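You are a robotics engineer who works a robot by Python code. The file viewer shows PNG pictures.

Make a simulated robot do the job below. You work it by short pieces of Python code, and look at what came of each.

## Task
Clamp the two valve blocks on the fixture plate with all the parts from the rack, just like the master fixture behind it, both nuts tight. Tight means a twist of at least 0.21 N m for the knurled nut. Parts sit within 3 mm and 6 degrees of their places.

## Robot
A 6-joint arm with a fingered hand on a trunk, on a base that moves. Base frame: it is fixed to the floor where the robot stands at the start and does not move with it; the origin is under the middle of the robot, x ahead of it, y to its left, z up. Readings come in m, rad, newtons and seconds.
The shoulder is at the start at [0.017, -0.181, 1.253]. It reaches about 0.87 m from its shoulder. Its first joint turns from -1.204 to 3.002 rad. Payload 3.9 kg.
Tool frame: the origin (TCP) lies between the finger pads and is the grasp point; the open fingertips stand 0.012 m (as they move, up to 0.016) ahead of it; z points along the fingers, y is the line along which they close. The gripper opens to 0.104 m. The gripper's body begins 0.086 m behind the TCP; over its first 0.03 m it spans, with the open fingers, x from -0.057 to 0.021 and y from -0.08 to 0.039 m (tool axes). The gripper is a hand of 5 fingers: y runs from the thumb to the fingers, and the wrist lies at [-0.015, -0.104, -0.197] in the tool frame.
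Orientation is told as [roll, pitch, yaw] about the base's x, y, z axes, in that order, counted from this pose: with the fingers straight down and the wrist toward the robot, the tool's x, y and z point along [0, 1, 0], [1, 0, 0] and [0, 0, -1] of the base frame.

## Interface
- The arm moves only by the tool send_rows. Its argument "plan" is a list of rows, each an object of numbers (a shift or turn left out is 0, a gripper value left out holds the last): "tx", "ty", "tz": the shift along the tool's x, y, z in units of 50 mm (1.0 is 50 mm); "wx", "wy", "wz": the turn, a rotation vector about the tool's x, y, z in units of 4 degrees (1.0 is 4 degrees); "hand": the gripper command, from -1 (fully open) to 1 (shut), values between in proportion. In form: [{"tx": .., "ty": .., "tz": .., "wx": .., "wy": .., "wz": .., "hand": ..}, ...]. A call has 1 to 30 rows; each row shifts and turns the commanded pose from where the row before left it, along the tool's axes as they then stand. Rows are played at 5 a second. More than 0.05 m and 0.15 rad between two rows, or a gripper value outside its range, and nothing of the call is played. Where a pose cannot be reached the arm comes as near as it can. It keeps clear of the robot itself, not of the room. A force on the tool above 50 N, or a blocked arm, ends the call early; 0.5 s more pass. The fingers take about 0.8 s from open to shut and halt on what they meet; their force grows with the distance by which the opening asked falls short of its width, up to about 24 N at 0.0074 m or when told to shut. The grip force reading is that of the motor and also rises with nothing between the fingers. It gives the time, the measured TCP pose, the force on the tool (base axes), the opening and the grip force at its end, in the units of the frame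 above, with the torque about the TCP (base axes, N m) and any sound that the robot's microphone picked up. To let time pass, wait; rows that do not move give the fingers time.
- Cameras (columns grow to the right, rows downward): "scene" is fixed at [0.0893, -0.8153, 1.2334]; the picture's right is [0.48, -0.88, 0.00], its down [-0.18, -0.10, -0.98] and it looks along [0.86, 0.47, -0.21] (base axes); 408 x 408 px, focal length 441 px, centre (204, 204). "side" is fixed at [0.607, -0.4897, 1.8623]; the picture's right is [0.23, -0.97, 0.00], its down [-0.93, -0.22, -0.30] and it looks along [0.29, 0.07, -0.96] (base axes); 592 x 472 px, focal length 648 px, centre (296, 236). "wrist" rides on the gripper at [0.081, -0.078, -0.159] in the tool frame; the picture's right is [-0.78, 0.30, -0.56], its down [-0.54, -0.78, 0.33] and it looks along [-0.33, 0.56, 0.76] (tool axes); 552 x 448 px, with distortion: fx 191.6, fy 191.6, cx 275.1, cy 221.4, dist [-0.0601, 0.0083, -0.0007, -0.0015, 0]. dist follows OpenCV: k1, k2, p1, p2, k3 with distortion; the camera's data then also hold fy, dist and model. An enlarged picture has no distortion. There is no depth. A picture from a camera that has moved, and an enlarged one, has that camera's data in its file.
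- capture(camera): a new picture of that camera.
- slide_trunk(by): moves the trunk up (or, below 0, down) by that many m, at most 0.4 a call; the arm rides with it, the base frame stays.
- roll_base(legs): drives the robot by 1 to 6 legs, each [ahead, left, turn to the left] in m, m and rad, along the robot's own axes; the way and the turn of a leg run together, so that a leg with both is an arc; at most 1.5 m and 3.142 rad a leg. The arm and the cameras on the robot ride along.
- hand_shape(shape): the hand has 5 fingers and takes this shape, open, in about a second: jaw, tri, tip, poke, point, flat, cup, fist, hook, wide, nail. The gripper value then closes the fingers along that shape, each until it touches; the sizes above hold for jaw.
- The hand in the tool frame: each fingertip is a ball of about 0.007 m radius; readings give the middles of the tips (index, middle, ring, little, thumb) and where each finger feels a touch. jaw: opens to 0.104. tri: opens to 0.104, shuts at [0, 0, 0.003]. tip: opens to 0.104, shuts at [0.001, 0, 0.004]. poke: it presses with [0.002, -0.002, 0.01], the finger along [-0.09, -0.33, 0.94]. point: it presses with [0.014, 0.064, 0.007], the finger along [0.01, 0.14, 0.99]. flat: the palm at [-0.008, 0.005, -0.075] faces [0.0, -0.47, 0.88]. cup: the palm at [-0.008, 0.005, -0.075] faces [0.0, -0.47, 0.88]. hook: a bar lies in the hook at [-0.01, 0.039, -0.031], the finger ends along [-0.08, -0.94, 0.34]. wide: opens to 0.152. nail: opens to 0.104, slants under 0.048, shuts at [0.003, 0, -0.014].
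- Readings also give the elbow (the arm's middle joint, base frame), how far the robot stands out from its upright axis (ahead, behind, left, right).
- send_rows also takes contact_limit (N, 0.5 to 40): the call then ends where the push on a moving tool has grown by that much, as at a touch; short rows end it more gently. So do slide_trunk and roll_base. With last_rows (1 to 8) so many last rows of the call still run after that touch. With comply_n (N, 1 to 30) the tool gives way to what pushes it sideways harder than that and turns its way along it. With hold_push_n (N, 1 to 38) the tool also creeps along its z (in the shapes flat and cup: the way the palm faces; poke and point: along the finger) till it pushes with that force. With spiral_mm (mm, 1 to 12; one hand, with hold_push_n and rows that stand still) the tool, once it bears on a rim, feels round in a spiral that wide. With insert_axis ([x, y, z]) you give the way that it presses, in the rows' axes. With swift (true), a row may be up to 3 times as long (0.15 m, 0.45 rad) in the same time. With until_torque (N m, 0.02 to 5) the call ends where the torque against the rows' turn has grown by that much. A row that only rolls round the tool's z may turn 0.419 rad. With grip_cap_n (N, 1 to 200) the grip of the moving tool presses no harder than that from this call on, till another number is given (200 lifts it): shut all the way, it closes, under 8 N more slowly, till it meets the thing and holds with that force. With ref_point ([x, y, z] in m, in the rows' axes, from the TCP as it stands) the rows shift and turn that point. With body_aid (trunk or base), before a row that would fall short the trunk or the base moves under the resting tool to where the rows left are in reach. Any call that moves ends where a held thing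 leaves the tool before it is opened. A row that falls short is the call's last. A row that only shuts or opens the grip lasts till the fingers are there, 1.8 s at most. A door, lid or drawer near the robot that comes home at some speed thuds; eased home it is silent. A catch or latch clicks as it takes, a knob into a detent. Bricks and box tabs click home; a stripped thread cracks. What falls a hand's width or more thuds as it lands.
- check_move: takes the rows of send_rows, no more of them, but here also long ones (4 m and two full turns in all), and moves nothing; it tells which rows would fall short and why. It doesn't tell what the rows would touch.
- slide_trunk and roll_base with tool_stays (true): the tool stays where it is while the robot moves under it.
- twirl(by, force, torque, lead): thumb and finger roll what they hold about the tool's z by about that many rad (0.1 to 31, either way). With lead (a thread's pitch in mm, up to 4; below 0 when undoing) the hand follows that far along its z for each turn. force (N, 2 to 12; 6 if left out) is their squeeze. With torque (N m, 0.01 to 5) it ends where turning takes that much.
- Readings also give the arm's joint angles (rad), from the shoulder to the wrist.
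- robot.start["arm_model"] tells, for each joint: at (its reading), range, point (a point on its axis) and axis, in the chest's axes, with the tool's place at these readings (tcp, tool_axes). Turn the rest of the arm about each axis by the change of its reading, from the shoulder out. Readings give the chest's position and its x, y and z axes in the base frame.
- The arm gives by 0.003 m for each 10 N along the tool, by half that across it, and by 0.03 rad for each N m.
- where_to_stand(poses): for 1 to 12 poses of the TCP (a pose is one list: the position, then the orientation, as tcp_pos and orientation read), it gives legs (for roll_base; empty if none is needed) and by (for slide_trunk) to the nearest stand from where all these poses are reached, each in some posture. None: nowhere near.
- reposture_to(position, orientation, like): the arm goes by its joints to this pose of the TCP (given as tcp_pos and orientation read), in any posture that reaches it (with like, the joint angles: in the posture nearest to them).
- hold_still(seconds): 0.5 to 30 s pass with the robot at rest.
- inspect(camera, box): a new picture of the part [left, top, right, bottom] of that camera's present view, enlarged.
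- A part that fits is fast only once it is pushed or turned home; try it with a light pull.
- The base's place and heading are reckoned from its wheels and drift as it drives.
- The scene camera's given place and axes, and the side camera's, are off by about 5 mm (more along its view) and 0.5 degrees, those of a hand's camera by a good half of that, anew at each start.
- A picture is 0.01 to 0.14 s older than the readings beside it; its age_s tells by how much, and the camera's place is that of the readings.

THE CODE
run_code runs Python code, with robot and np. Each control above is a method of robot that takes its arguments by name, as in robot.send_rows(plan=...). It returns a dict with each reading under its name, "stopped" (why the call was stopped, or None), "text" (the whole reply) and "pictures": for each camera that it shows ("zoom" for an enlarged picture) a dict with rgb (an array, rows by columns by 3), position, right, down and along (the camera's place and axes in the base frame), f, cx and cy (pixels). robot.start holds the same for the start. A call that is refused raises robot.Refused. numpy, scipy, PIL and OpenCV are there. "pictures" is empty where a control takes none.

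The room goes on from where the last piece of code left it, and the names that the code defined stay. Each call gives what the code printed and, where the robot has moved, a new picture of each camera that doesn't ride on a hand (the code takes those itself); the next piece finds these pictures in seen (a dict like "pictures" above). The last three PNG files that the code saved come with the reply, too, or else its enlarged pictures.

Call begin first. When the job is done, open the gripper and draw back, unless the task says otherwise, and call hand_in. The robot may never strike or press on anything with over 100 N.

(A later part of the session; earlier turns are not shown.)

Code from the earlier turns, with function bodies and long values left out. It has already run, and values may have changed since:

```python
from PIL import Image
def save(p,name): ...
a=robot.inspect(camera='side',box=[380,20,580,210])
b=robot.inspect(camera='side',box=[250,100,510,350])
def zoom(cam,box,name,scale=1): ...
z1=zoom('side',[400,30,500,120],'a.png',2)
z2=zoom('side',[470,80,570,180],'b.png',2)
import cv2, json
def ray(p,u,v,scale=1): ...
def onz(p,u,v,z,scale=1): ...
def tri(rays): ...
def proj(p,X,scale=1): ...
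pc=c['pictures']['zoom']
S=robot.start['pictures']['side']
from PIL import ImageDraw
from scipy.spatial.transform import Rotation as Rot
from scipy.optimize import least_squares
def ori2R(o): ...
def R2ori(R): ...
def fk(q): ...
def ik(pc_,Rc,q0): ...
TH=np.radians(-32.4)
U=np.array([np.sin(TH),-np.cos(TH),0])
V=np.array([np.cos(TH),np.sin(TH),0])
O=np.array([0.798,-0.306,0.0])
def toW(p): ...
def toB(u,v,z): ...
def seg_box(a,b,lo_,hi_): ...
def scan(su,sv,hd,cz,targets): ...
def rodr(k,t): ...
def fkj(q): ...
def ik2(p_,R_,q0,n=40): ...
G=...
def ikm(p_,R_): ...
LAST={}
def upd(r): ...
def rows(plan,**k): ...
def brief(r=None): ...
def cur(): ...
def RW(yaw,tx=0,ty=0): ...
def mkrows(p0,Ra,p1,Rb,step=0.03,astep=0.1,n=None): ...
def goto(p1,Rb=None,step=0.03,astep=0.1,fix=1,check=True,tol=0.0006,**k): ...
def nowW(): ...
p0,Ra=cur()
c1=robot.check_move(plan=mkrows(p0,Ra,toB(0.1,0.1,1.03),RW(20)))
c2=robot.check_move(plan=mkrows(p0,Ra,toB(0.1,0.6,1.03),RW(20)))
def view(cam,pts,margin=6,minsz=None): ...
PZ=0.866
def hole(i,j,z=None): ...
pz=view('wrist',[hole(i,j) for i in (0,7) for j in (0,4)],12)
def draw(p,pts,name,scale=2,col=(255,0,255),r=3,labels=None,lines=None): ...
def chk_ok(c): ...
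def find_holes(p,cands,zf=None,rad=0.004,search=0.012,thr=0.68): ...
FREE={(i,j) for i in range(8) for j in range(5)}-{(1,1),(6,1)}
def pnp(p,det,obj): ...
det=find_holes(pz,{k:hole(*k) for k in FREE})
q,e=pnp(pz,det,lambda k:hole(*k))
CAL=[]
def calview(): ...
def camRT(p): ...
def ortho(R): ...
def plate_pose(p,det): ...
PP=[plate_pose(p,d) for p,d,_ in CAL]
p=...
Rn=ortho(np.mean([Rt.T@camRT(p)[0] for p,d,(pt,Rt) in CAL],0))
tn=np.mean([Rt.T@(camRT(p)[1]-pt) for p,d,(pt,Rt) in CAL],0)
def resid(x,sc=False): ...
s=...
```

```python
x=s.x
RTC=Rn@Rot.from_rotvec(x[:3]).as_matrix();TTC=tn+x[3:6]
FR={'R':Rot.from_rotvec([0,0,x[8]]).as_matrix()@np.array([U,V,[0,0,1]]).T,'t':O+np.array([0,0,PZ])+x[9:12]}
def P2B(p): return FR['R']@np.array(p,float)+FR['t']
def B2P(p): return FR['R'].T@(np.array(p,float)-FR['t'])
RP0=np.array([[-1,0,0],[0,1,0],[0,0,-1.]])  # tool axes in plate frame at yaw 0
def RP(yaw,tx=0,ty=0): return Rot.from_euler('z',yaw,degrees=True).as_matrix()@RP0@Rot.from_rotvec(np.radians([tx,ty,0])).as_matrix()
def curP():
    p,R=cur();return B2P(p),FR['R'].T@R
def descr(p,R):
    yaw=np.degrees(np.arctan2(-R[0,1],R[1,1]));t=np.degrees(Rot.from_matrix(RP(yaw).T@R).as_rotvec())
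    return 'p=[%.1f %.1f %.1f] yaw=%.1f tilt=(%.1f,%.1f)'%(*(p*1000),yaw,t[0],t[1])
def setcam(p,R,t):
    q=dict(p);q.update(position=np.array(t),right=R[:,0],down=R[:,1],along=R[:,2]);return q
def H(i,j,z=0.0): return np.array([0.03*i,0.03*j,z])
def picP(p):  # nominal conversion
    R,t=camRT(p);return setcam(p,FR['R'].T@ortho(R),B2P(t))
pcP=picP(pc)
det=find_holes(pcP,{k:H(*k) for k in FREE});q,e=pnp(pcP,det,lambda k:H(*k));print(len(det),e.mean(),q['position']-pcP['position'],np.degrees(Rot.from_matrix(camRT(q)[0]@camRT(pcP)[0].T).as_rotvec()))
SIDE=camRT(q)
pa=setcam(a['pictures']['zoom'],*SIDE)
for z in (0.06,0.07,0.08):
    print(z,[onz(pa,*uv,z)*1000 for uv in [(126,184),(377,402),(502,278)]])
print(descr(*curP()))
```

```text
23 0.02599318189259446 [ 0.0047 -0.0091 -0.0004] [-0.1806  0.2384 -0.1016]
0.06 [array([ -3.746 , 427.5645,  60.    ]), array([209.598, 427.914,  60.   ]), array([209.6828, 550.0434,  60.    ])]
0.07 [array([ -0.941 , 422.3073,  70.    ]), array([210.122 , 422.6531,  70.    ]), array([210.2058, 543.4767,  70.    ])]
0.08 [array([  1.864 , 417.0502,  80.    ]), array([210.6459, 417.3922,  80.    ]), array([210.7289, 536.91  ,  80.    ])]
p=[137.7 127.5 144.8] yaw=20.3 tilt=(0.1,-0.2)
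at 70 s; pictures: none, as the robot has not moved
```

```python
import os
CAM={}
OCC=set()
def wristpose_read(p):
    R,t=camRT(p);R=ortho(R);Rt=R@Rn.T
    return FR['R'].T@Rt@RTC,B2P(t+Rt@(TTC-tn))
def tool_from_cam(R,t):
    Rt=R@RTC.T;return t-Rt@TTC,Rt
def zbox(full,pts,margin=6,minsz=None):
    uv=proj(full,np.array(pts));Hh,Wd=full['rgb'].shape[:2]
    l,t=uv.min(0)-margin;r_,b=uv.max(0)+margin
    if minsz:
        cx,cy=(l+r_)/2,(t+b)/2;hw=max(r_-l,minsz)/2;hh=max(b-t,minsz*Hh/Wd)/2;l,r_,t,b=cx-hw,cx+hw,cy-hh,cy+hh
    return [int(max(0,l)),int(max(0,t)),int(min(Wd,r_+1)),int(min(Hh,b+1))]
def visible(full,X,m=10):
    d=X-full['position'];c=d@full['along']/np.linalg.norm(d)
    uv=proj(full,X)[0];return c>0.52 and m<uv[0]<552-m and m<uv[1]<448-m
EST={}
def look(quiet=False,search=0.008,minh=6):
    f=robot.capture(camera='wrist')['pictures']['wrist'];R,t=wristpose_read(f);full=setcam(f,R,t)
    ks=[k for k in FREE-OCC if visible(full,H(*k))];ok=False;n=0
    if len(ks)>=minh:
        z=setcam(robot.inspect(camera='wrist',box=zbox(full,[H(*k) for k in ks],10,90))['pictures']['zoom'],R,t)
        det=find_holes(z,{k:H(*k) for k in ks},search=search)
        while len(det)>=minh:
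            q,e=pnp(z,det,lambda k:H(*k))
            if e.max()<0.35: ok=True;break
            det.pop(list(det)[int(e.argmax())])
        n=len(det)
        if ok:
            A=np.array(list(det),float);sv=np.linalg.svd(A-A.mean(0))[1]
            if sv[1]<1.0: ok=False
        CAM['z']=z
    pr,Rr=tool_from_cam(R,t)
    if ok:
        R,t=camRT(q)
    CAM.update(full=setcam(f,R,t),R=R,t=t,ok=ok,n=n)
    p,Rt=tool_from_cam(R,t);CAM['tool']=(p,Rt);CAM['dread']=p-pr
    if ok: EST.update(p=p,R=Rt)
    if not quiet: print('look',ok,n,descr(p,Rt),'vs read',((p-pr)*1000).round(1))
    return ok
def wz(pts,margin=6,minsz=92):
    return setcam(robot.inspect(camera='wrist',box=zbox(CAM['full'],pts,margin,minsz))['pictures']['zoom'],CAM['R'],CAM['t'])
SIDEF=setcam(S,*SIDE)
def sz(pts,margin=6,minsz=99):
    return setcam(robot.inspect(camera='side',box=zbox(SIDEF,pts,margin,minsz))['pictures']['zoom'],*SIDE)
def sync():
    p,R=curP();EST.update(p=p,R=R)
def mv(p1=None,Rb=None,d=None,step=0.03,astep=0.1,check=True,hand=None,n=None,pad=0,**k):
    "move in plate frame from the tracked pose"
    p0,Ra=EST['p'],EST['R'];Rb=Ra if Rb is None else Rb
    p1=(p0 if p1 is None else np.array(p1,float))+(0 if d is None else np.array(d,float))
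    pl=mkrows(p0,Ra,p1,Rb,step,astep,n)
    if hand is not None:
        for r_ in pl: r_['hand']=hand
    if check and (np.linalg.norm(p1-p0)>0.015 or np.linalg.norm(Rot.from_matrix(Ra.T@Rb).as_rotvec())>0.1):
        c=robot.check_move(plan=mkrows(p0,Ra,p1,Rb,n=min(max(len(pl),4),30)))
        if not chk_ok(c): raise RuntimeError('check: '+c['text'].split('\nfingertips')[0])
    pl=pl+[{'tx':0.0}]*pad
    for i in range(0,len(pl),30):
        r=rows(pl[i:i+30],**k)
        if r['stopped']:
            sync();print('STOPPED:',r['stopped'],descr(*curP()),'F',FP());return r
    EST.update(p=p1,R=Rb);pm,Rm=curP()
    if np.linalg.norm(pm-p1)>0.005 or np.linalg.norm(Rot.from_matrix(Rm.T@Rb).as_rotvec())>0.04:
        sync()
        if not any(x in k for x in ('hold_push_n','comply_n')): raise RuntimeError('off target: %s / %s'%(descr(pm,Rm),r['text']))
    return r
def FP(): return (FR['R'].T@np.array(LAST.get('mean force',LAST['wrist_force']),float)).round(1)
sync();look()
for d in [(0.001,0,0),(0.001,0,0),(0,0.0005,0),(0,0.0005,0),(-0.002,-0.001,0),(0,0,-0.01),(0,0,0.01)]:
    mv(d=d);print('want',descr(EST['p'],EST['R']));look()
look();look()
```

```text
look True 37 p=[137.0 127.0 144.7] yaw=20.3 tilt=(0.0,-0.3) vs read [-0.6 -1.   1.4]
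want p=[138.0 127.0 144.7] yaw=20.3 tilt=(0.0,-0.3)
look True 37 p=[137.5 127.1 145.1] yaw=20.3 tilt=(0.0,-0.4) vs read [ 0.1 -2.   0.2]
want p=[138.5 127.1 145.1] yaw=20.3 tilt=(0.0,-0.4)
look True 36 p=[139.1 126.9 144.9] yaw=20.3 tilt=(0.1,-0.3) vs read [ 0.3 -0.3  0.1]
want p=[139.1 127.4 144.9] yaw=20.3 tilt=(0.1,-0.3)
look True 36 p=[139.2 128.2 144.5] yaw=20.4 tilt=(0.0,-0.4) vs read [-0.2 -0.3 -0.7]
want p=[139.2 128.7 144.5] yaw=20.4 tilt=(0.0,-0.4)
look True 36 p=[139.2 127.5 145.1] yaw=20.3 tilt=(0.0,-0.4) vs read [-1.5 -1.4  0.1]
want p=[137.2 126.5 145.1] yaw=20.3 tilt=(0.0,-0.4)
look True 36 p=[137.3 128.0 144.6] yaw=20.3 tilt=(0.0,-0.4) vs read [-0.4 -0.9  0.4]
want p=[137.3 128.0 134.6] yaw=20.3 tilt=(0.0,-0.4)
look True 36 p=[137.5 127.6 134.6] yaw=20.3 tilt=(0.0,-0.3) vs read [ 0.7 -1.1  0.4]
want p=[137.5 127.6 144.6] yaw=20.3 tilt=(0.0,-0.3)
look True 37 p=[137.3 127.1 144.7] yaw=20.4 tilt=(0.0,-0.3) vs read [ 1.  -0.9  0.2]
look True 37 p=[137.3 127.1 144.7] yaw=20.4 tilt=(0.0,-0.3) vs read [ 1.  -0.9  0.2]
look True 37 p=[137.3 127.1 144.7] yaw=20.4 tilt=(0.0,-0.3) vs read [ 1.  -0.9  0.2]
at 74 s; pictures: scene, side, 140_zoom.png, 142_zoom.png, 144_zoom.png
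```

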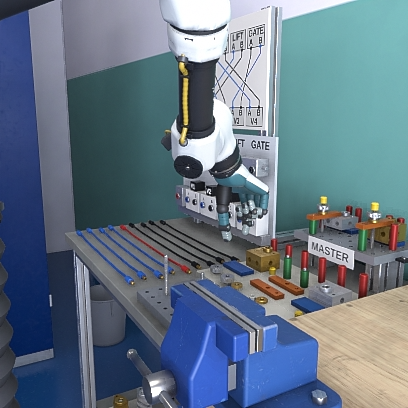

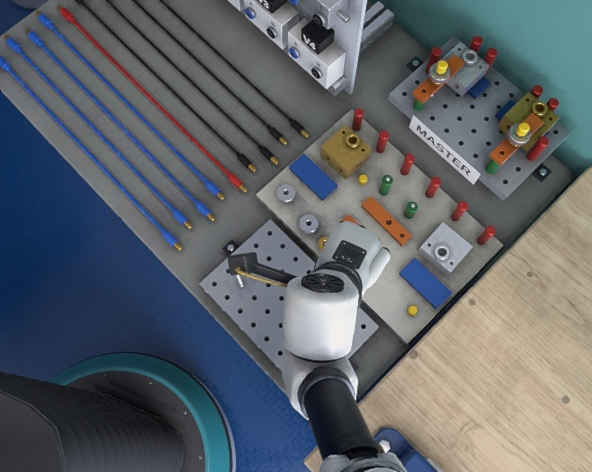

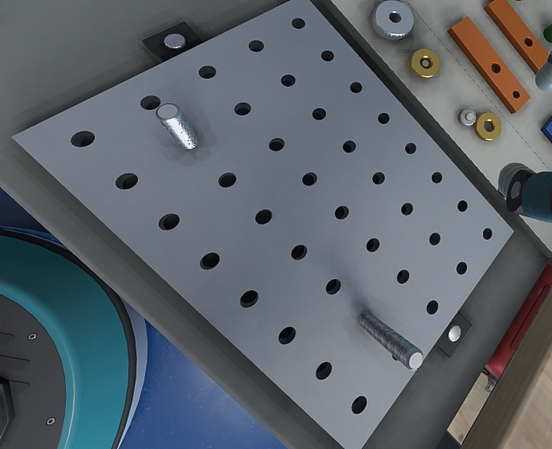

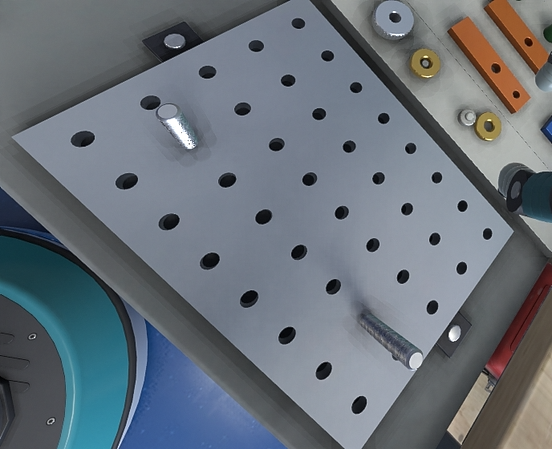

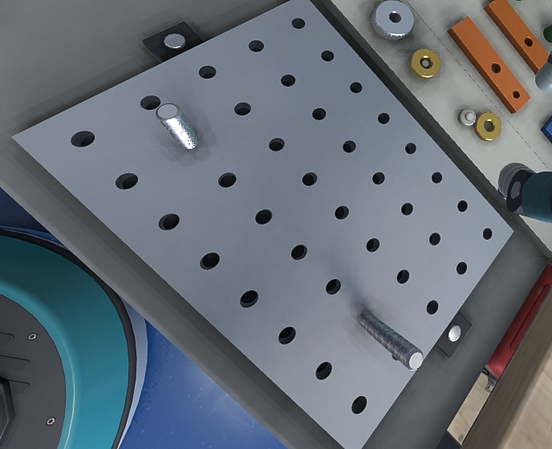

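```python
MO=np.array([0.0,0.420,0.074])
def HM(i,j,z=0.0): return MO+H(i,j,z)
def big(p,name,scale=2):
    Image.fromarray(p['rgb']).resize((int(p['rgb'].shape[1]*scale),int(p['rgb'].shape[0]*scale)),Image.LANCZOS).save(name)
mv((0.15,0.30,0.24),RP(5));look()
mA=wz([HM(-1,-1),HM(-1,5),HM(8,-1),HM(8,5),HM(1,1,0.11),HM(6,1,0.11),HM(1,4,0.06),HM(6,4,0.06)],2)
draw(mA,[HM(i,j) for i in range(8) for j in range(5)],'a.png')
mA1=wz([HM(0,0),HM(3,4),HM(0,4,0.06),HM(1,1,0.10)],2);big(mA1,'b.png')
mA2=wz([HM(4,0),HM(7,4),HM(7,0),HM(6,4,0.06),HM(6,1,0.11)],2);big(mA2,'c.png')
```

```text
Traceback (most recent call last):
  File "code18", line 5, in <module>
    mv((0.15,0.30,0.24),RP(5));look()
    ~~^^^^^^^^^^^^^^^^^^^^^^^^
  File "code17", line 58, in mv
    if not chk_ok(c): raise RuntimeError('check: '+c['text'].split('\nfingertips')[0])
                      ^^^^^^^^^^^^^^^^^^^^^^^^^^^^^^^^^^^^^^^^^^^^^^^^^^^^^^^^^^^^^^^^
RuntimeError: check: would fall short: row 7 (row 7: joint 2 at its end (1 is at the shoulder); short by 0.016 m and 0.017 rad; another posture of the arm reaches the last pose; with body_aid the robot looks for a place from which the rows are in reach)
at 74 s; pictures: scene, side
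```

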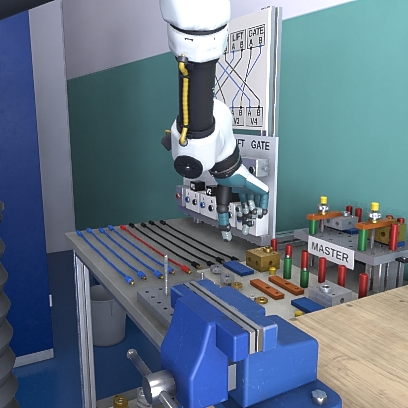

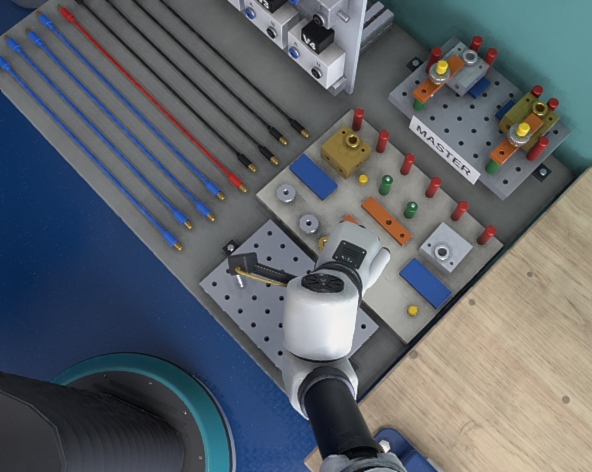

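```python
print(LAST['joint angles'],LAST['elbow'],LAST['chest position'],LAST['chest axes'],B2P(LAST['elbow']),B2P(LAST['chest position']))
def chest():
    return np.array(LAST['chest axes'],float).T,np.array(LAST['chest position'],float)
def ikP(p,R,q0=None):
    Rc,tc=chest();return ik2(Rc.T@(P2B(p)-tc),Rc.T@FR['R']@R,LAST['joint angles'] if q0 is None else q0)
print(ikP(EST['p'],EST['R']))
for p_,y in [((0.15,0.30,0.24),5),((0.15,0.30,0.24),25),((0.2,0.30,0.24),15),((0.1,0.1,0.03),20),((0.0,0.37,0.04),20),((0.25,0.37,0.04),20)]:
    print(p_,y)
    for g in [LAST['joint angles']]+G:
        q,e=ikP(p_,RP(y),g);print('   ',q.round(2),round(e,3))
```

```text
[-0.78, 2.108, 0.0, 2.047, 0.319, -0.452, 1.85] [0.4961, -0.5522, 1.4158] [0.3962, -0.0669, 1.3165] [[0.9852, -0.1711, -0.005], [0.1712, 0.9852, 0.0036], [0.0043, -0.0044, 1.0]] [ 0.3664 -0.1146  0.5492] [ 0.0117 -0.4606  0.4499]
(array([-0.7859,  2.1004,  0.    ,  2.0358,  0.3127, -0.4417,  1.8475]), np.float64(0.00018814069963094457))
(0.15, 0.3, 0.24) 5
    [-0.9   2.57  0.    1.48  1.78 -0.19  1.1 ] 0.115
    [ 0.89  0.39  0.    1.29  0.19 -1.55  0.15] 0.0
    [ 0.89  0.39  0.    1.29  0.19 -1.55  0.15] 0.0
    [ 0.89  0.39  0.    1.29  0.19 -1.55  0.15] 0.0
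    [ 0.89  0.39  0.    1.29  0.19 -1.55  0.15] 0.0
(0.15, 0.3, 0.24) 25
    [-0.86  2.48  0.    1.57  1.24 -0.02  1.21] 0.092
    [ 0.91  0.46  0.    1.25  0.47 -1.55 -0.17] 0.0
    [ 0.91  0.46  0.    1.25  0.47 -1.55 -0.17] 0.0
    [ 0.91  0.46  0.    1.25  0.47 -1.55 -0.17] 0.0
    [ 0.91  0.46  0.    1.25  0.47 -1.55 -0.17] 0.0
(0.2, 0.3, 0.24) 15
    [-0.92  2.57  0.    1.23  2.86 -0.31 -0.2 ] 0.071
    [ 0.87  0.54  0.    1.28  0.45 -1.53 -0.04] 0.0
    [ 0.87  0.54  0.    1.28  0.45 -1.53 -0.04] 0.0
    [ 0.87  0.54  0.    1.28  0.45 -1.53 -0.04] 0.0
    [ 0.87  0.54  0.    1.28  0.45 -1.53 -0.04] 0.0
(0.1, 0.1, 0.03) 20
    [-1.15  2.42  0.    1.81 -0.35 -0.51  2.79] 0.124
    [ 0.05  0.28  0.    1.93  0.21 -1.32  0.15] 0.0
    [ 0.05  0.28  0.    1.93  0.21 -1.32  0.15] 0.0
    [ 0.05  0.28  0.    1.93  0.21 -1.32  0.15] 0.0
    [ 0.05  0.28  0.    1.93  0.21 -1.32  0.15] 0.0
(0.0, 0.37, 0.04) 20
    [-1.15  2.57  0.    1.02  1.99  0.17  1.06] 1.047
    [ 0.96  0.12  0.    0.6   0.1  -0.91 -0.07] 0.11
    [ 0.98  0.12  0.    0.57  0.1  -0.89 -0.07] 0.112
    [ 1.24  0.12  0.    0.03  0.11 -0.63 -0.12] 0.131
    [ 1.24  0.12  0.    0.03  0.11 -0.63 -0.12] 0.131
(0.25, 0.37, 0.04) 20
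    [-1.15  2.39  0.    1.2   1.15  0.31  1.29] 1.221
    [ 0.91  0.49  0.    0.6   0.56 -0.99 -0.47] 0.151
    [ 0.82  0.5   0.    0.75  0.57 -1.02 -0.4 ] 0.137
    [ 0.95  0.49  0.    0.53  0.56 -0.97 -0.5 ] 0.158
    [ 0.88  0.49  0.    0.65  0.56 -1.   -0.45] 0.145
at 74 s; pictures: none, as the robot has not moved
```

```python
OBS={'vise':([0.32,-0.20,-0.1],[0.55,0.05,0.165]),'bench':([0.29,-0.08,-0.1],[1.0,0.6,0.03]),'studs':([0.02,0.02,-0.1],[0.19,0.04,0.11]),'table':([-0.55,-0.03,-0.1],[0.29,0.6,0.0]),
     'master':([-0.02,0.40,0],[0.23,0.56,0.185]),'panel':([-0.5,0.31,0],[-0.06,0.5,0.65])}
def armpts(q):
    Rc,tc=chest();p,R,pts,_=fkj(q);f=lambda x:B2P(Rc@x+tc)
    return dict(sh=f(pts[1]),el=f(pts[3]),wr=f(pts[5]),tcp=f(p),cam=f(p+R@TTC))
def clear(q):
    A=armpts(q);best=(9,)
    for nm,(l,h) in OBS.items():
        for a_,b_,r_ in (('sh','el',0.06),('el','wr',0.055),('wr','cam',0.03)):
            d=seg_box(A[a_],A[b_],np.array(l),np.array(h))-r_
            if d<best[0]: best=(round(float(d),3),nm,a_)
    return best
mv((0.17,0.15,0.25),RP(20))
q0=np.array(LAST['joint angles']);q1,e=ikP((0.17,0.2,0.26),RP(20),G[0]);print(q0,q1,e)
for t in np.linspace(0,1,9):
    q=q0+(q1-q0)*t;A=armpts(q);print(A['tcp'].round(2),A['el'].round(2),clear(q))
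```

```text
[-0.368  1.997  0.     2.115  1.052 -0.599  1.11 ] [ 0.5879  0.6718  0.      1.8378  0.6499 -1.7224  0.2014] 2.5243832571459498e-06
[0.17 0.15 0.25] [ 0.41 -0.17  0.57] (0.249, 'vise', 'el')
[0.2  0.17 0.27] [ 0.43 -0.19  0.53] (0.251, 'vise', 'el')
[0.23 0.18 0.28] [ 0.45 -0.2   0.48] (0.248, 'vise', 'sh')
[0.26 0.19 0.29] [ 0.45 -0.2   0.43] (0.202, 'vise', 'sh')
[0.27 0.2  0.28] [ 0.44 -0.2   0.38] (0.152, 'vise', 'sh')
[0.26 0.2  0.27] [ 0.42 -0.18  0.33] (0.106, 'vise', 'sh')
[0.25 0.2  0.26] [ 0.38 -0.17  0.29] (0.068, 'vise', 'sh')
[0.21 0.2  0.26] [ 0.34 -0.14  0.27] (0.041, 'vise', 'sh')
[0.17 0.2  0.26] [ 0.28 -0.12  0.25] (0.033, 'vise', 'sh')
at 76 s; pictures: scene, side
```

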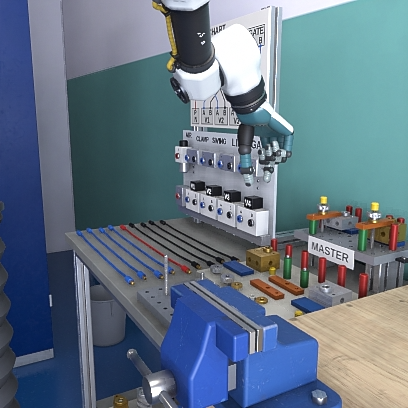

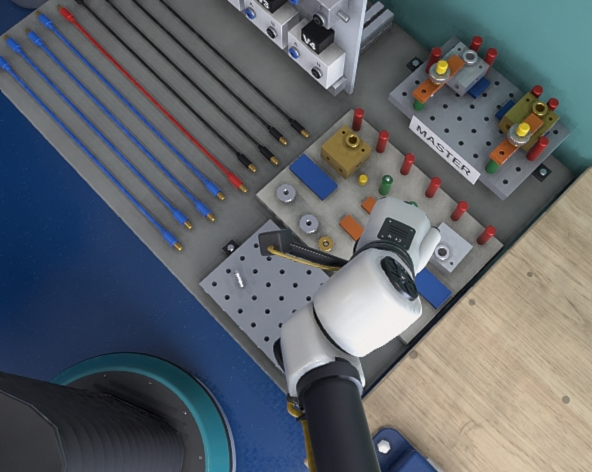

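```python
def scan2(su,sv,hd,cz,targets,yaws=range(-120,121,15)):
    Rb=Rot.from_euler('z',90+hd,degrees=True).as_matrix();ch=np.array([su,sv,cz-FR['t'][2]])+Rb@np.array([-0.025,-0.0036,0])
    out=[]
    for T_ in targets:
        res={};q0,e=ik2(Rb.T@(np.array(T_)-ch),Rb.T@RP(hd),G[0])
        for sg in (1,-1):
            q=q0
            for y in range(0,sg*136,sg*15):
                q,e=ik2(Rb.T@(np.array(T_)-ch),Rb.T@RP(y),q,25)
                if e>1e-3:
                    if res or abs(y)>45: break
                    continue
                pts=fkj(q)[2];f=lambda x:Rb@x+ch
                res[y]=min(seg_box(f(pts[a]),f(pts[b]),np.array(l),np.array(h))-0.06 for a,b in((1,3),(3,5)) for l,h in OBS.values())
        out.append('%d..%d(%.2f)'%(min(res),max(res),min(res.values())) if res else 'None')
    return ' '.join(out)
T=[(0.03,0.0,0.04),(0.18,0.0,0.04),(0.03,0.03,0.13),(0.18,0.03,0.14),(0.03,0.12,0.04),(0.18,0.12,0.04),(-0.03,0.19,0.01),(0.25,0.19,0.01),(0.22,0.3,0.02),(-0.035,0.37,0.04),(0.25,0.37,0.04)]
for st in [(-0.15,-0.37,5,1.3165),(-0.2,-0.36,0,1.3165),(-0.2,-0.36,0,1.25),(-0.2,-0.44,0,1.3165),(-0.12,-0.44,10,1.3165),(-0.12,-0.35,10,1.27),(-0.12,-0.35,10,1.2)]:
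    print(st,scan2(*st,T))
```

```text
(-0.15, -0.37, 5, 1.3165) -30..105(0.06) -90..15(0.06) -15..90(0.07) -60..-30(0.08) -105..105(0.04) -105..105(0.02) -105..120(0.02) -120..60(-0.01) -60..15(0.06) None None
(-0.2, -0.36, 0, 1.3165) -105..90(0.06) -105..105(0.02) -45..90(0.10) 60..90(0.08) -105..90(0.05) -120..105(0.03) -120..105(0.02) -105..45(-0.00) -45..0(0.08) None None
(-0.2, -0.36, 0, 1.25) -30..90(0.06) -75..-30(0.08) 15..90(0.06) -75..-45(0.17) -90..75(0.02) -105..90(0.01) -135..105(-0.00) -120..60(-0.01) -60..15(0.03) -30..15(-0.02) None
(-0.2, -0.44, 0, 1.3165) -105..90(0.07) -105..90(0.02) -90..75(0.14) -90..75(0.08) -120..105(0.06) -120..60(0.03) -75..60(0.04) -60..0(0.02) None None None
(-0.12, -0.44, 10, 1.3165) -90..105(0.06) -90..105(0.02) -75..90(0.09) -60..0(0.07) -120..135(0.05) -135..105(0.02) -75..75(0.03) -90..45(-0.01) None None None
(-0.12, -0.35, 10, 1.27) 0..105(0.03) -75..-30(0.06) 0..0(0.15) None -90..90(0.02) -75..105(-0.01) -105..105(-0.01) -120..105(-0.02) -90..45(0.01) -45..45(-0.04) -45..0(0.07)
(-0.12, -0.35, 10, 1.2) None None None None -75..90(-0.01) -60..0(0.05) -90..90(-0.04) -90..90(-0.06) -105..60(-0.03) -45..60(-0.04) -60..15(0.01)
at 76 s; pictures: none, as the robot has not moved
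```

```python
def baseP():
    x,y,h=LAST['robot x, y, heading'];p=B2P([x,y,0]);vv=FR['R'][:,1]
    return p[0],p[1],np.degrees(h-np.arctan2(vv[1],vv[0]))
def reloc(search=0.012,quiet=False):
    if not look(quiet=True,search=search): print('reloc FAILED',CAM['n']);sync();return False
    p,R=CAM['tool'];pb,Rb=cur()
    f=robot.capture(camera='wrist')['pictures']['wrist'];Rr,tr=wristpose_read(f);p2,R2=tool_from_cam(Rr,tr)
    p1,R1=curP();dy=np.mean([Rot.from_matrix(Rx@R.T).as_rotvec()[2] for Rx in (R1,R2)])
    pm=P2B((p1+p2)/2)
    FR['R']=FR['R']@Rot.from_rotvec([0,0,dy]).as_matrix()
    t=pm-FR['R']@p;FR['t']=np.r_[t[:2],FR['t'][2]]
    if not quiet: print('reloc',CAM['n'],'shift',(((p1+p2)/2-p)*1000).round(1),'dyaw %.2f'%np.degrees(dy),descr(p,R))
    return True
def base_to(su,sv,hd=None,**k):
    u,v,h=baseP();hd=h if hd is None else hd;legs=[]
    d=Rot.from_euler('z',-(90+h),degrees=True).apply([su-u,sv-v,0])
    if np.hypot(*d[:2])>0.003: legs.append([float(d[0]),float(d[1]),0.0])
    if abs(hd-h)>1.0: legs.append([0.0,0.0,float(np.radians(hd-h))])
    if legs:
        r=upd(robot.roll_base(legs=legs,**k))
        if r['stopped']: print('BASE STOPPED',r['stopped'])
    sync();print('base',np.round(baseP(),3),descr(*curP()))
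print(baseP())
base_to(-0.14,-0.41,0)
reloc()
q0=np.array(LAST['joint angles']);q1,e=ikP((0.15,0.18,0.25),RP(0),G[0]);print(q0,q1,e)
for t in np.linspace(0,1,6):
    q=q0+(q1-q0)*t;A=armpts(q);print(A['tcp'].round(2),A['el'].round(2),clear(q))
big(CAM['z'],'a.png',1)
```

```text
(np.float64(-0.002566039604340564), np.float64(-0.4390872321283238), np.float64(22.91415352385076))
base [-0.137 -0.409  0.053] p=[249.1 65.4 250.6] yaw=-3.1 tilt=(0.1,-0.1)
reloc 38 shift [ 1.6 -0.9  0.9] dyaw -0.12 p=[247.6 66.6 250.0] yaw=-3.0 tilt=(-0.1,-0.0)
[-0.372  1.998  0.     2.114  1.049 -0.599  1.122] [ 0.7786  0.1837  0.      1.6473  0.1864 -1.7741  0.0139] 0.00012325157691953274
[0.24 0.07 0.25] [ 0.34 -0.32  0.57] (0.237, 'vise', 'el')
[0.33 0.08 0.28] [ 0.37 -0.36  0.47] (0.238, 'vise', 'el')
[0.38 0.09 0.27] [ 0.36 -0.36  0.36] (0.171, 'vise', 'el')
[0.36 0.11 0.24] [ 0.3  -0.31  0.27] (0.084, 'vise', 'el')
[0.28 0.15 0.22] [ 0.21 -0.22  0.22] (0.064, 'vise', 'sh')
[0.15 0.18 0.25] [ 0.1  -0.15  0.24] (0.151, 'studs', 'sh')
at 79 s; pictures: scene, side, a.png
```

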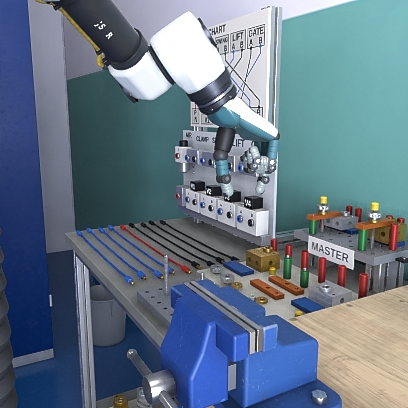

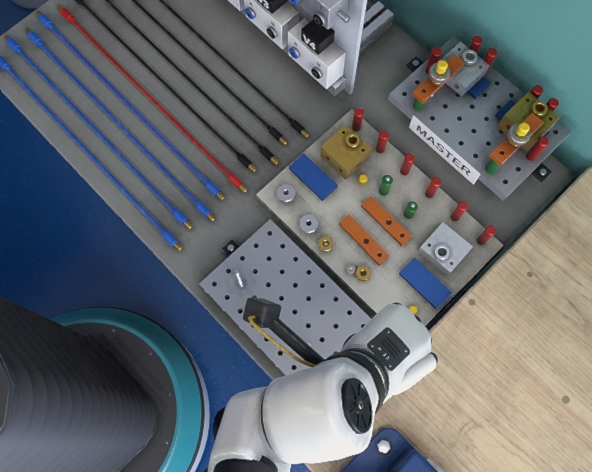

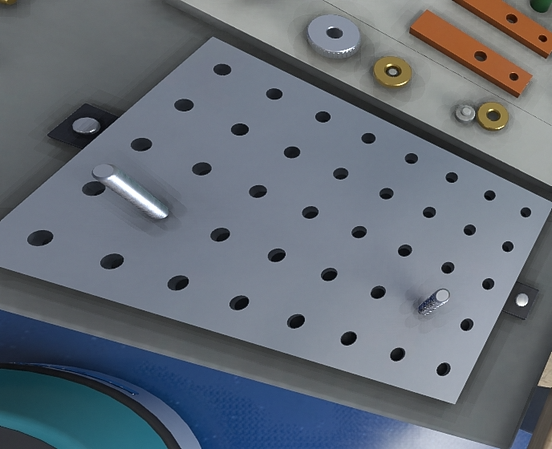

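```python
mv((0.24,0.10,0.28),RP(0))
q1,e=ikP((0.18,0.2,0.28),RP(0),G[0]);print(q1,e)
def reposture(p,R,like):
    r=upd(robot.reposture_to(position=[float(a) for a in P2B(p)],orientation=[float(a) for a in R2ori(FR['R']@R)],like=[float(a) for a in like]));sync();print(r['stopped'],descr(*curP()),r['joint angles'])
reposture((0.18,0.2,0.28),RP(0),q1)
mv((0.14,0.29,0.26),RP(0));look()
mA=wz([HM(-1,-1),HM(-1,5),HM(8,-1),HM(8,5),HM(1,1,0.11),HM(6,1,0.11),HM(1,4,0.06),HM(6,4,0.06)],2)
draw(mA,[HM(i,j) for i in range(8) for j in range(5)],'a.png')
mA1=wz([HM(0,0),HM(3,4),HM(0,4,0.06),HM(1,1,0.10)],2);big(mA1,'b.png')
mA2=wz([HM(4,0),HM(7,4),HM(7,0),HM(6,4,0.06),HM(6,1,0.11)],2);big(mA2,'c.png')
```

```text
[ 0.8943  0.2476  0.      1.5216  0.2456 -1.7665 -0.012 ] 0.00032337986447742974
None p=[180.1 199.6 279.5] yaw=0.0 tilt=(0.1,0.2) [0.892, 0.241, 0.0, 1.532, 0.239, -1.775, -0.009]
look True 22 p=[138.4 290.5 261.1] yaw=-0.1 tilt=(0.1,-0.3) vs read [-1.6  0.5  1.2]
at 87 s; pictures: scene, side, a.png, b.png, c.png
```

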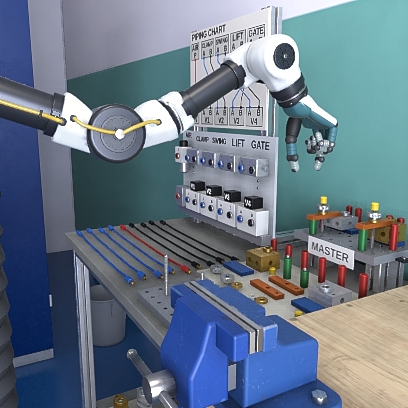

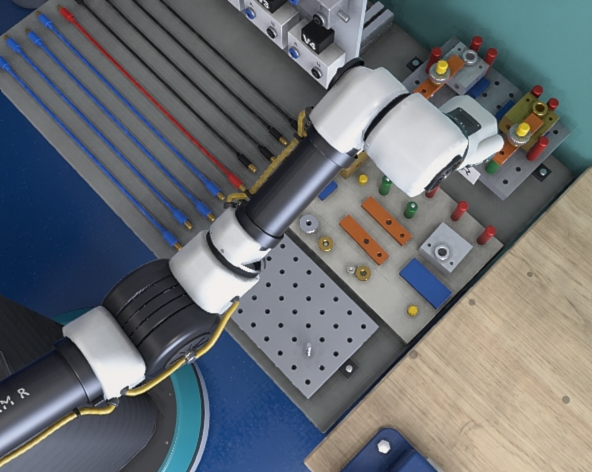

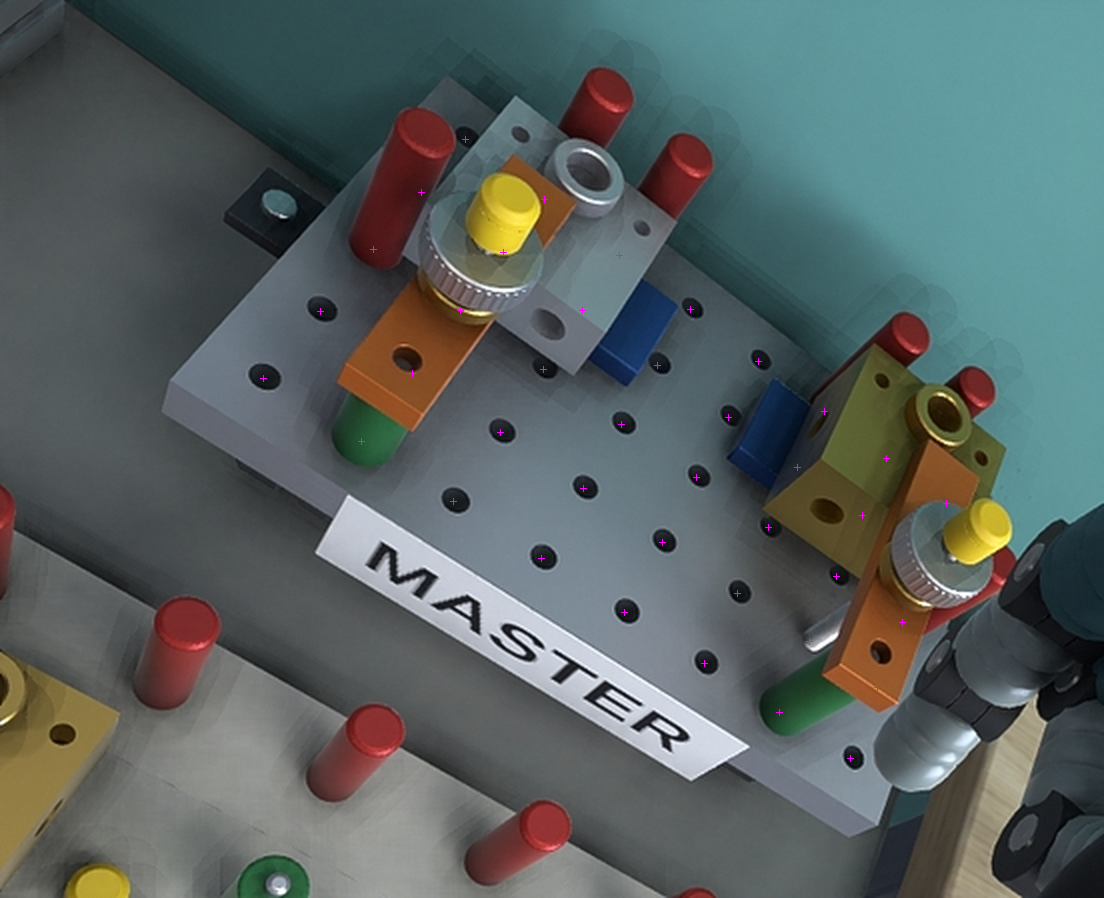

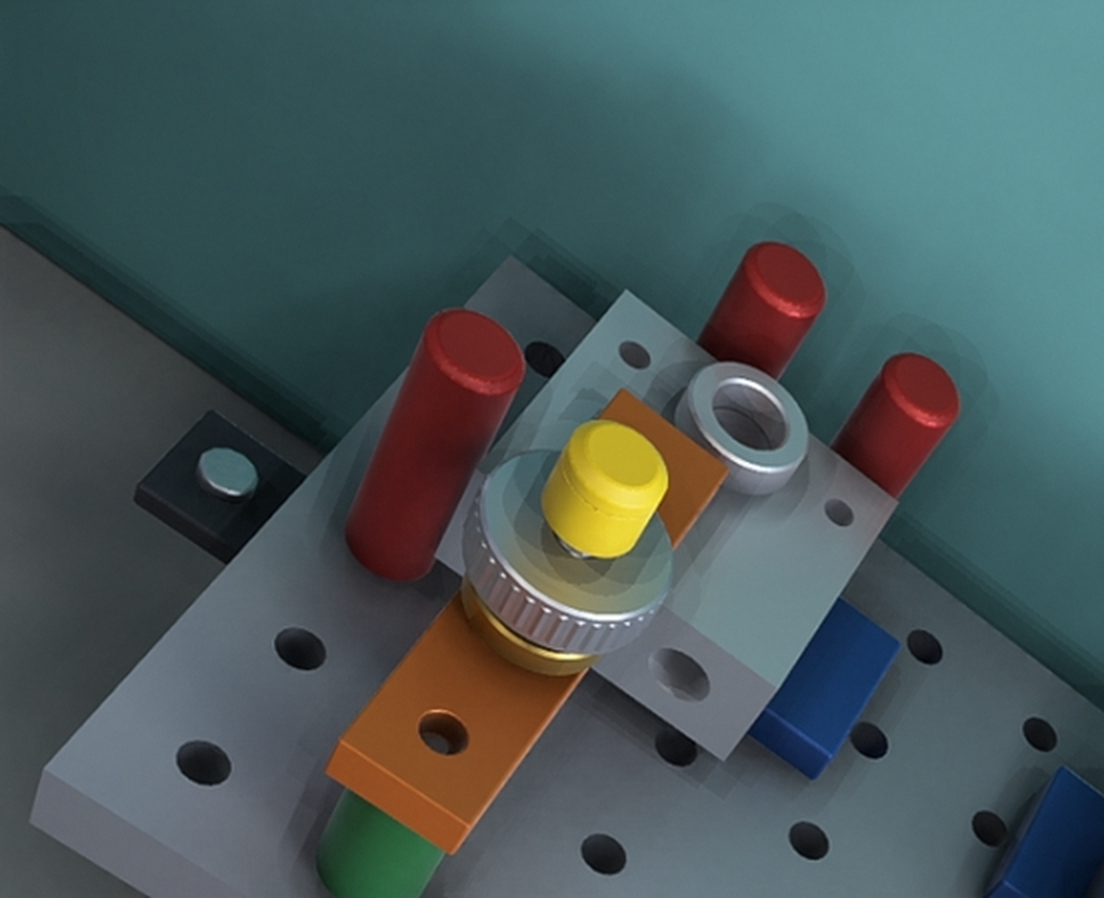

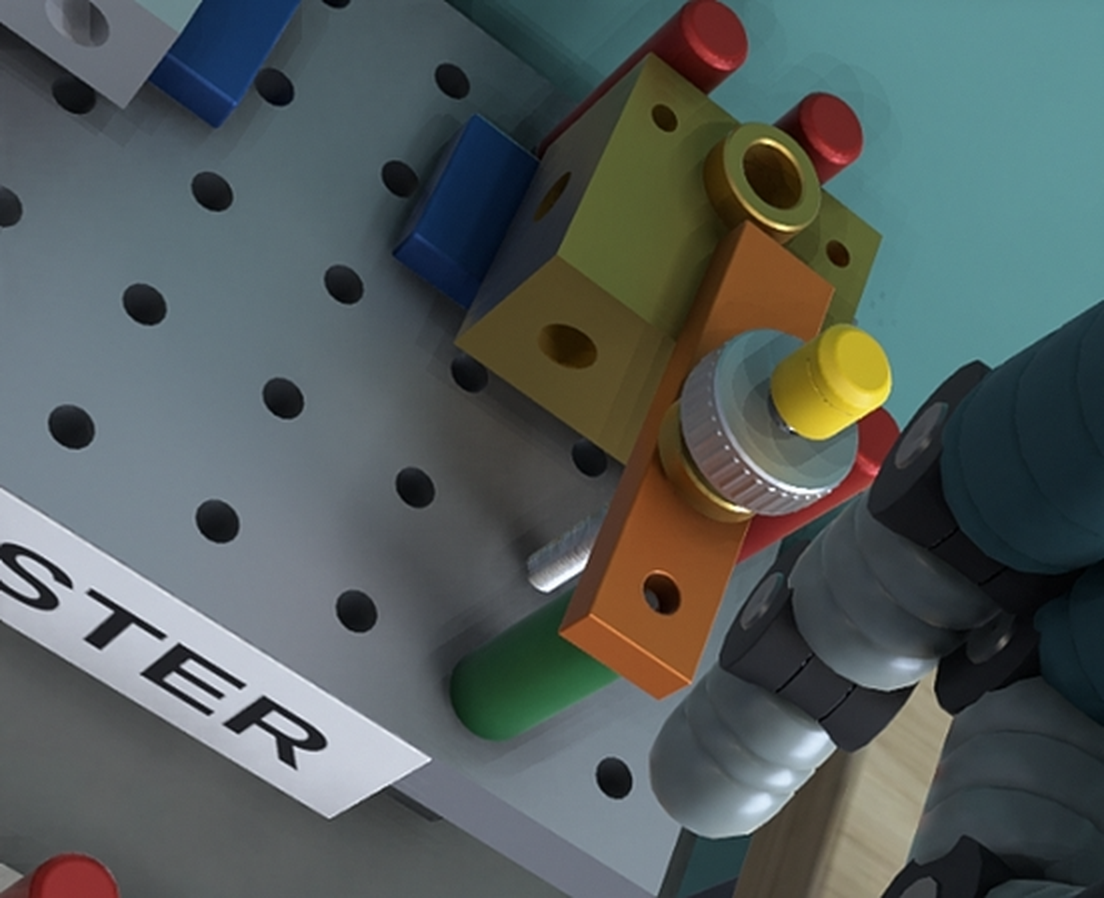

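```python
ALLH=[(i,j) for i in range(8) for j in range(5)]
def fitM(p):
    det=find_holes(p,{k:HM(*k) for k in ALLH},search=0.005,thr=0.62)
    while True:
        q,e=pnp(p,det,lambda k:HM(*k))
        if e.max()<0.3: break
        det.pop(list(det)[int(e.argmax())])
    print(len(det),e.mean(),(q['position']-p['position'])*1000);return camRT(q),det
cA,dA=fitM(mA);cS,dS=fitM(pa)
# master origin from known cameras
for nm,p,d in (('wrist',mA,dA),('side',pa,dS)):
    s_=least_squares(lambda x:np.concatenate([proj(p,Rot.from_rotvec([0,0,x[3]]).apply(H(*k))+x[:3])[0]-d[k] for k in d]),np.r_[MO,0]);print(nm,s_.x,np.abs(s_.fun).mean())
A1,A2=setcam(mA1,*cA),setcam(mA2,*cA);Z1,Z2=setcam(z1,*cS),setcam(z2,*cS)
def T2(nm,p1,uv1,p2,uv2,off=0,s1=2,s2=2):
    X,e=tri([ray(p1,*uv1,s1),ray(p2,*uv2,s2)]);print(nm,((X-off)*1000).round(1),round(e[0]*1000,2));return X
for nm,a_,b_ in [('alu top back-left',(626,290),(703,122)),('alu top back-right',(896,501),(1005,372)),('alu top front-right',(775,690),(756,607)),('alu bottom front-right',(724,760),(714,694)),
  ('blue top back-right',(899,643),(1020,555)),('blue top front-right',(832,745),(864,701)),('blue bot front-right',(815,778),(855,725)),
  ('strap tip L',(622,389),(639,254)),('strap tip R',(727,468),(748,347)),('strap heel L',(340,739),(209,648)),('strap heel R',(471,822),(316,742)),('heel hole',(443,732),(317,642)),
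  ('boss',(749,418),(803,273)),('cap top',(619,461),(518,354)),('pin02',(475,349),(454,226)),('pin14',(786,279),(881,104)),('pin24',(921,387),(1036,232))]:
    T2(nm,A1,a_,Z1,b_,MO)
for nm,a_,b_ in [('brass top back-left',(651,54),(675,113)),('brass top back-right',(882,237),(967,353)),('brass top front-left',(559,254),(448,328)),('brass bot front-left',(456,344),(379,439)),
  ('blue top back-left',(478,115),(506,185)),('blue top front-left',(414,234),(366,317)),('blue bot front-left',(394,254),(353,341)),
  ('strap tip L',(747,222),(708,311)),('strap tip R',(834,290),(816,401)),('strap heel L',(588,616),(318,692)),('strap heel R',(692,682),(425,783)),('heel hole',(661,593),(420,688)),
  ('boss',(772,175),(781,263)),('cap top',(860,364),(639,439)),('pin54',(716,40),(763,90)),('pin64',(835,130),(910,212))]:
    T2(nm,A2,a_,Z2,b_,MO)
```

```text
16 0.041452707647960996 [ 0.4209  0.2044 -0.9167]
18 0.06920670276205314 [-0.0002 -0.8205 -1.2236]
wrist [0.     0.4201 0.0753 0.0003] 0.0371216779786856
side [ 0.      0.4201  0.0747 -0.    ] 0.04987720705401147
alu top back-left [  8.7 111.6  36.3] 0.02
alu top back-right [ 68.1 111.8  36. ] 0.07
alu top front-right [68.3 56.7 34.5] 0.09
alu bottom front-right [68.5 55.9 10.6] 0.02
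blue top back-right [ 84.7 107.3   9.6] 0.15
blue top front-right [84.3 71.4 12.2] 1.39
blue bot front-right [85.  72.4  1.7] 0.03
strap tip L [19.7 81.5 46.1] 0.09
strap tip R [41.  81.5 46. ] 0.37
strap heel L [ 19.5 -10.7  44.5] 0.28
strap heel R [ 41.3 -12.4  47.7] 0.46
heel hole [30.2  0.2 45.9] 0.08
boss [38.4 97.6 43.8] 0.31
cap top [29.8 31.6 85.3] 0.38
pin02 [ 0.3 59.7 55.3] 0.09
pin14 [ 30.3 119.7  55.2] 0.17
pin24 [ 60.1 119.8  55.1] 0.07
brass top back-left [142.3 111.3  48.2] 0.1
brass top back-right [201.9 111.2  48.4] 0.14
brass top front-left [142.1  55.4  49.1] 0.2
brass bot front-left [142.3  55.5  11.1] 0.24
blue top back-left [126.2 107.1  10.1] 0.09
blue top front-left [125.9  72.2   9.7] 0.19
blue bot front-left [126.   72.6   0.8] 0.11
strap tip L [169.7  81.3  58.1] 0.11
strap tip R [191.4  81.5  57.8] 0.11
strap heel L [169.8 -11.6  57.6] 0.24
strap heel R [191.1 -11.7  58.4] 0.07
heel hole [180.3  -0.   58.1] 0.08
boss [171.9  97.8  55.5] 0.01
cap top [180.5  30.4  99.2] 0.42
pin54 [150.7 119.4  54.7] 0.76
pin64 [180.6 118.8  55.9] 0.28
at 87 s; pictures: none, as the robot has not moved
```

```python
MO=np.array([0,0.42,0.075])
dP=find_holes(setcam(pc,*SIDE),{k:H(*k) for k in FREE},search=0.004,thr=0.62)
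def jointcam(obs,R,t):
    def f(x):
        R2=Rot.from_rotvec(x[:3]).as_matrix()@R;return np.concatenate([proj(setcam(p,R2,t+x[3:]),X)[0]-uv for p,X,uv in obs])
    s_=least_squares(f,np.zeros(6),x_scale=1e-3,loss='soft_l1',f_scale=0.3);print('res',np.abs(s_.fun).mean(),s_.x*1000)
    return Rot.from_rotvec(s_.x[:3]).as_matrix()@R,t+s_.x[3:]
SIDE=jointcam([(pc,H(*k),v) for k,v in dP.items()]+[(pa,HM(*k),v) for k,v in dS.items()],*SIDE);SIDEF=setcam(S,*SIDE)
print('par R right end',(onz(Z2,875,490,0.085,2)-MO)*1000)
mv((0.20,0.22,0.20),RP(-5));look()
rA=wz([(-0.06,0.17,0),(-0.06,0.39,0.05),(0.12,0.17,0),(0.12,0.39,0.05)],2);big(rA,'a.png')
mv((0.30,0.25,0.20),RP(-5));look()
rB=wz([(0.1,0.17,0),(0.1,0.39,0.05),(0.28,0.17,0),(0.28,0.39,0.05)],2);big(rB,'b.png')
sB=setcam(b['pictures']['zoom'],*SIDE);big(sB,'c.png')
```

```text
res 0.027595563977356314 [ 0.8542 -0.1214  0.0014 -0.1523 -0.8354 -0.2109]
par R right end [204.6801 106.7206  10.    ]
look True 29 p=[200.7 220.3 199.5] yaw=-4.8 tilt=(-0.4,-0.1) vs read [-1.8  0.2  0.2]
look True 9 p=[300.0 249.2 199.2] yaw=-5.1 tilt=(0.2,0.3) vs read [-2.6 -0.2  0.9]
at 90 s; pictures: scene, side, a.png, b.png, c.png
```

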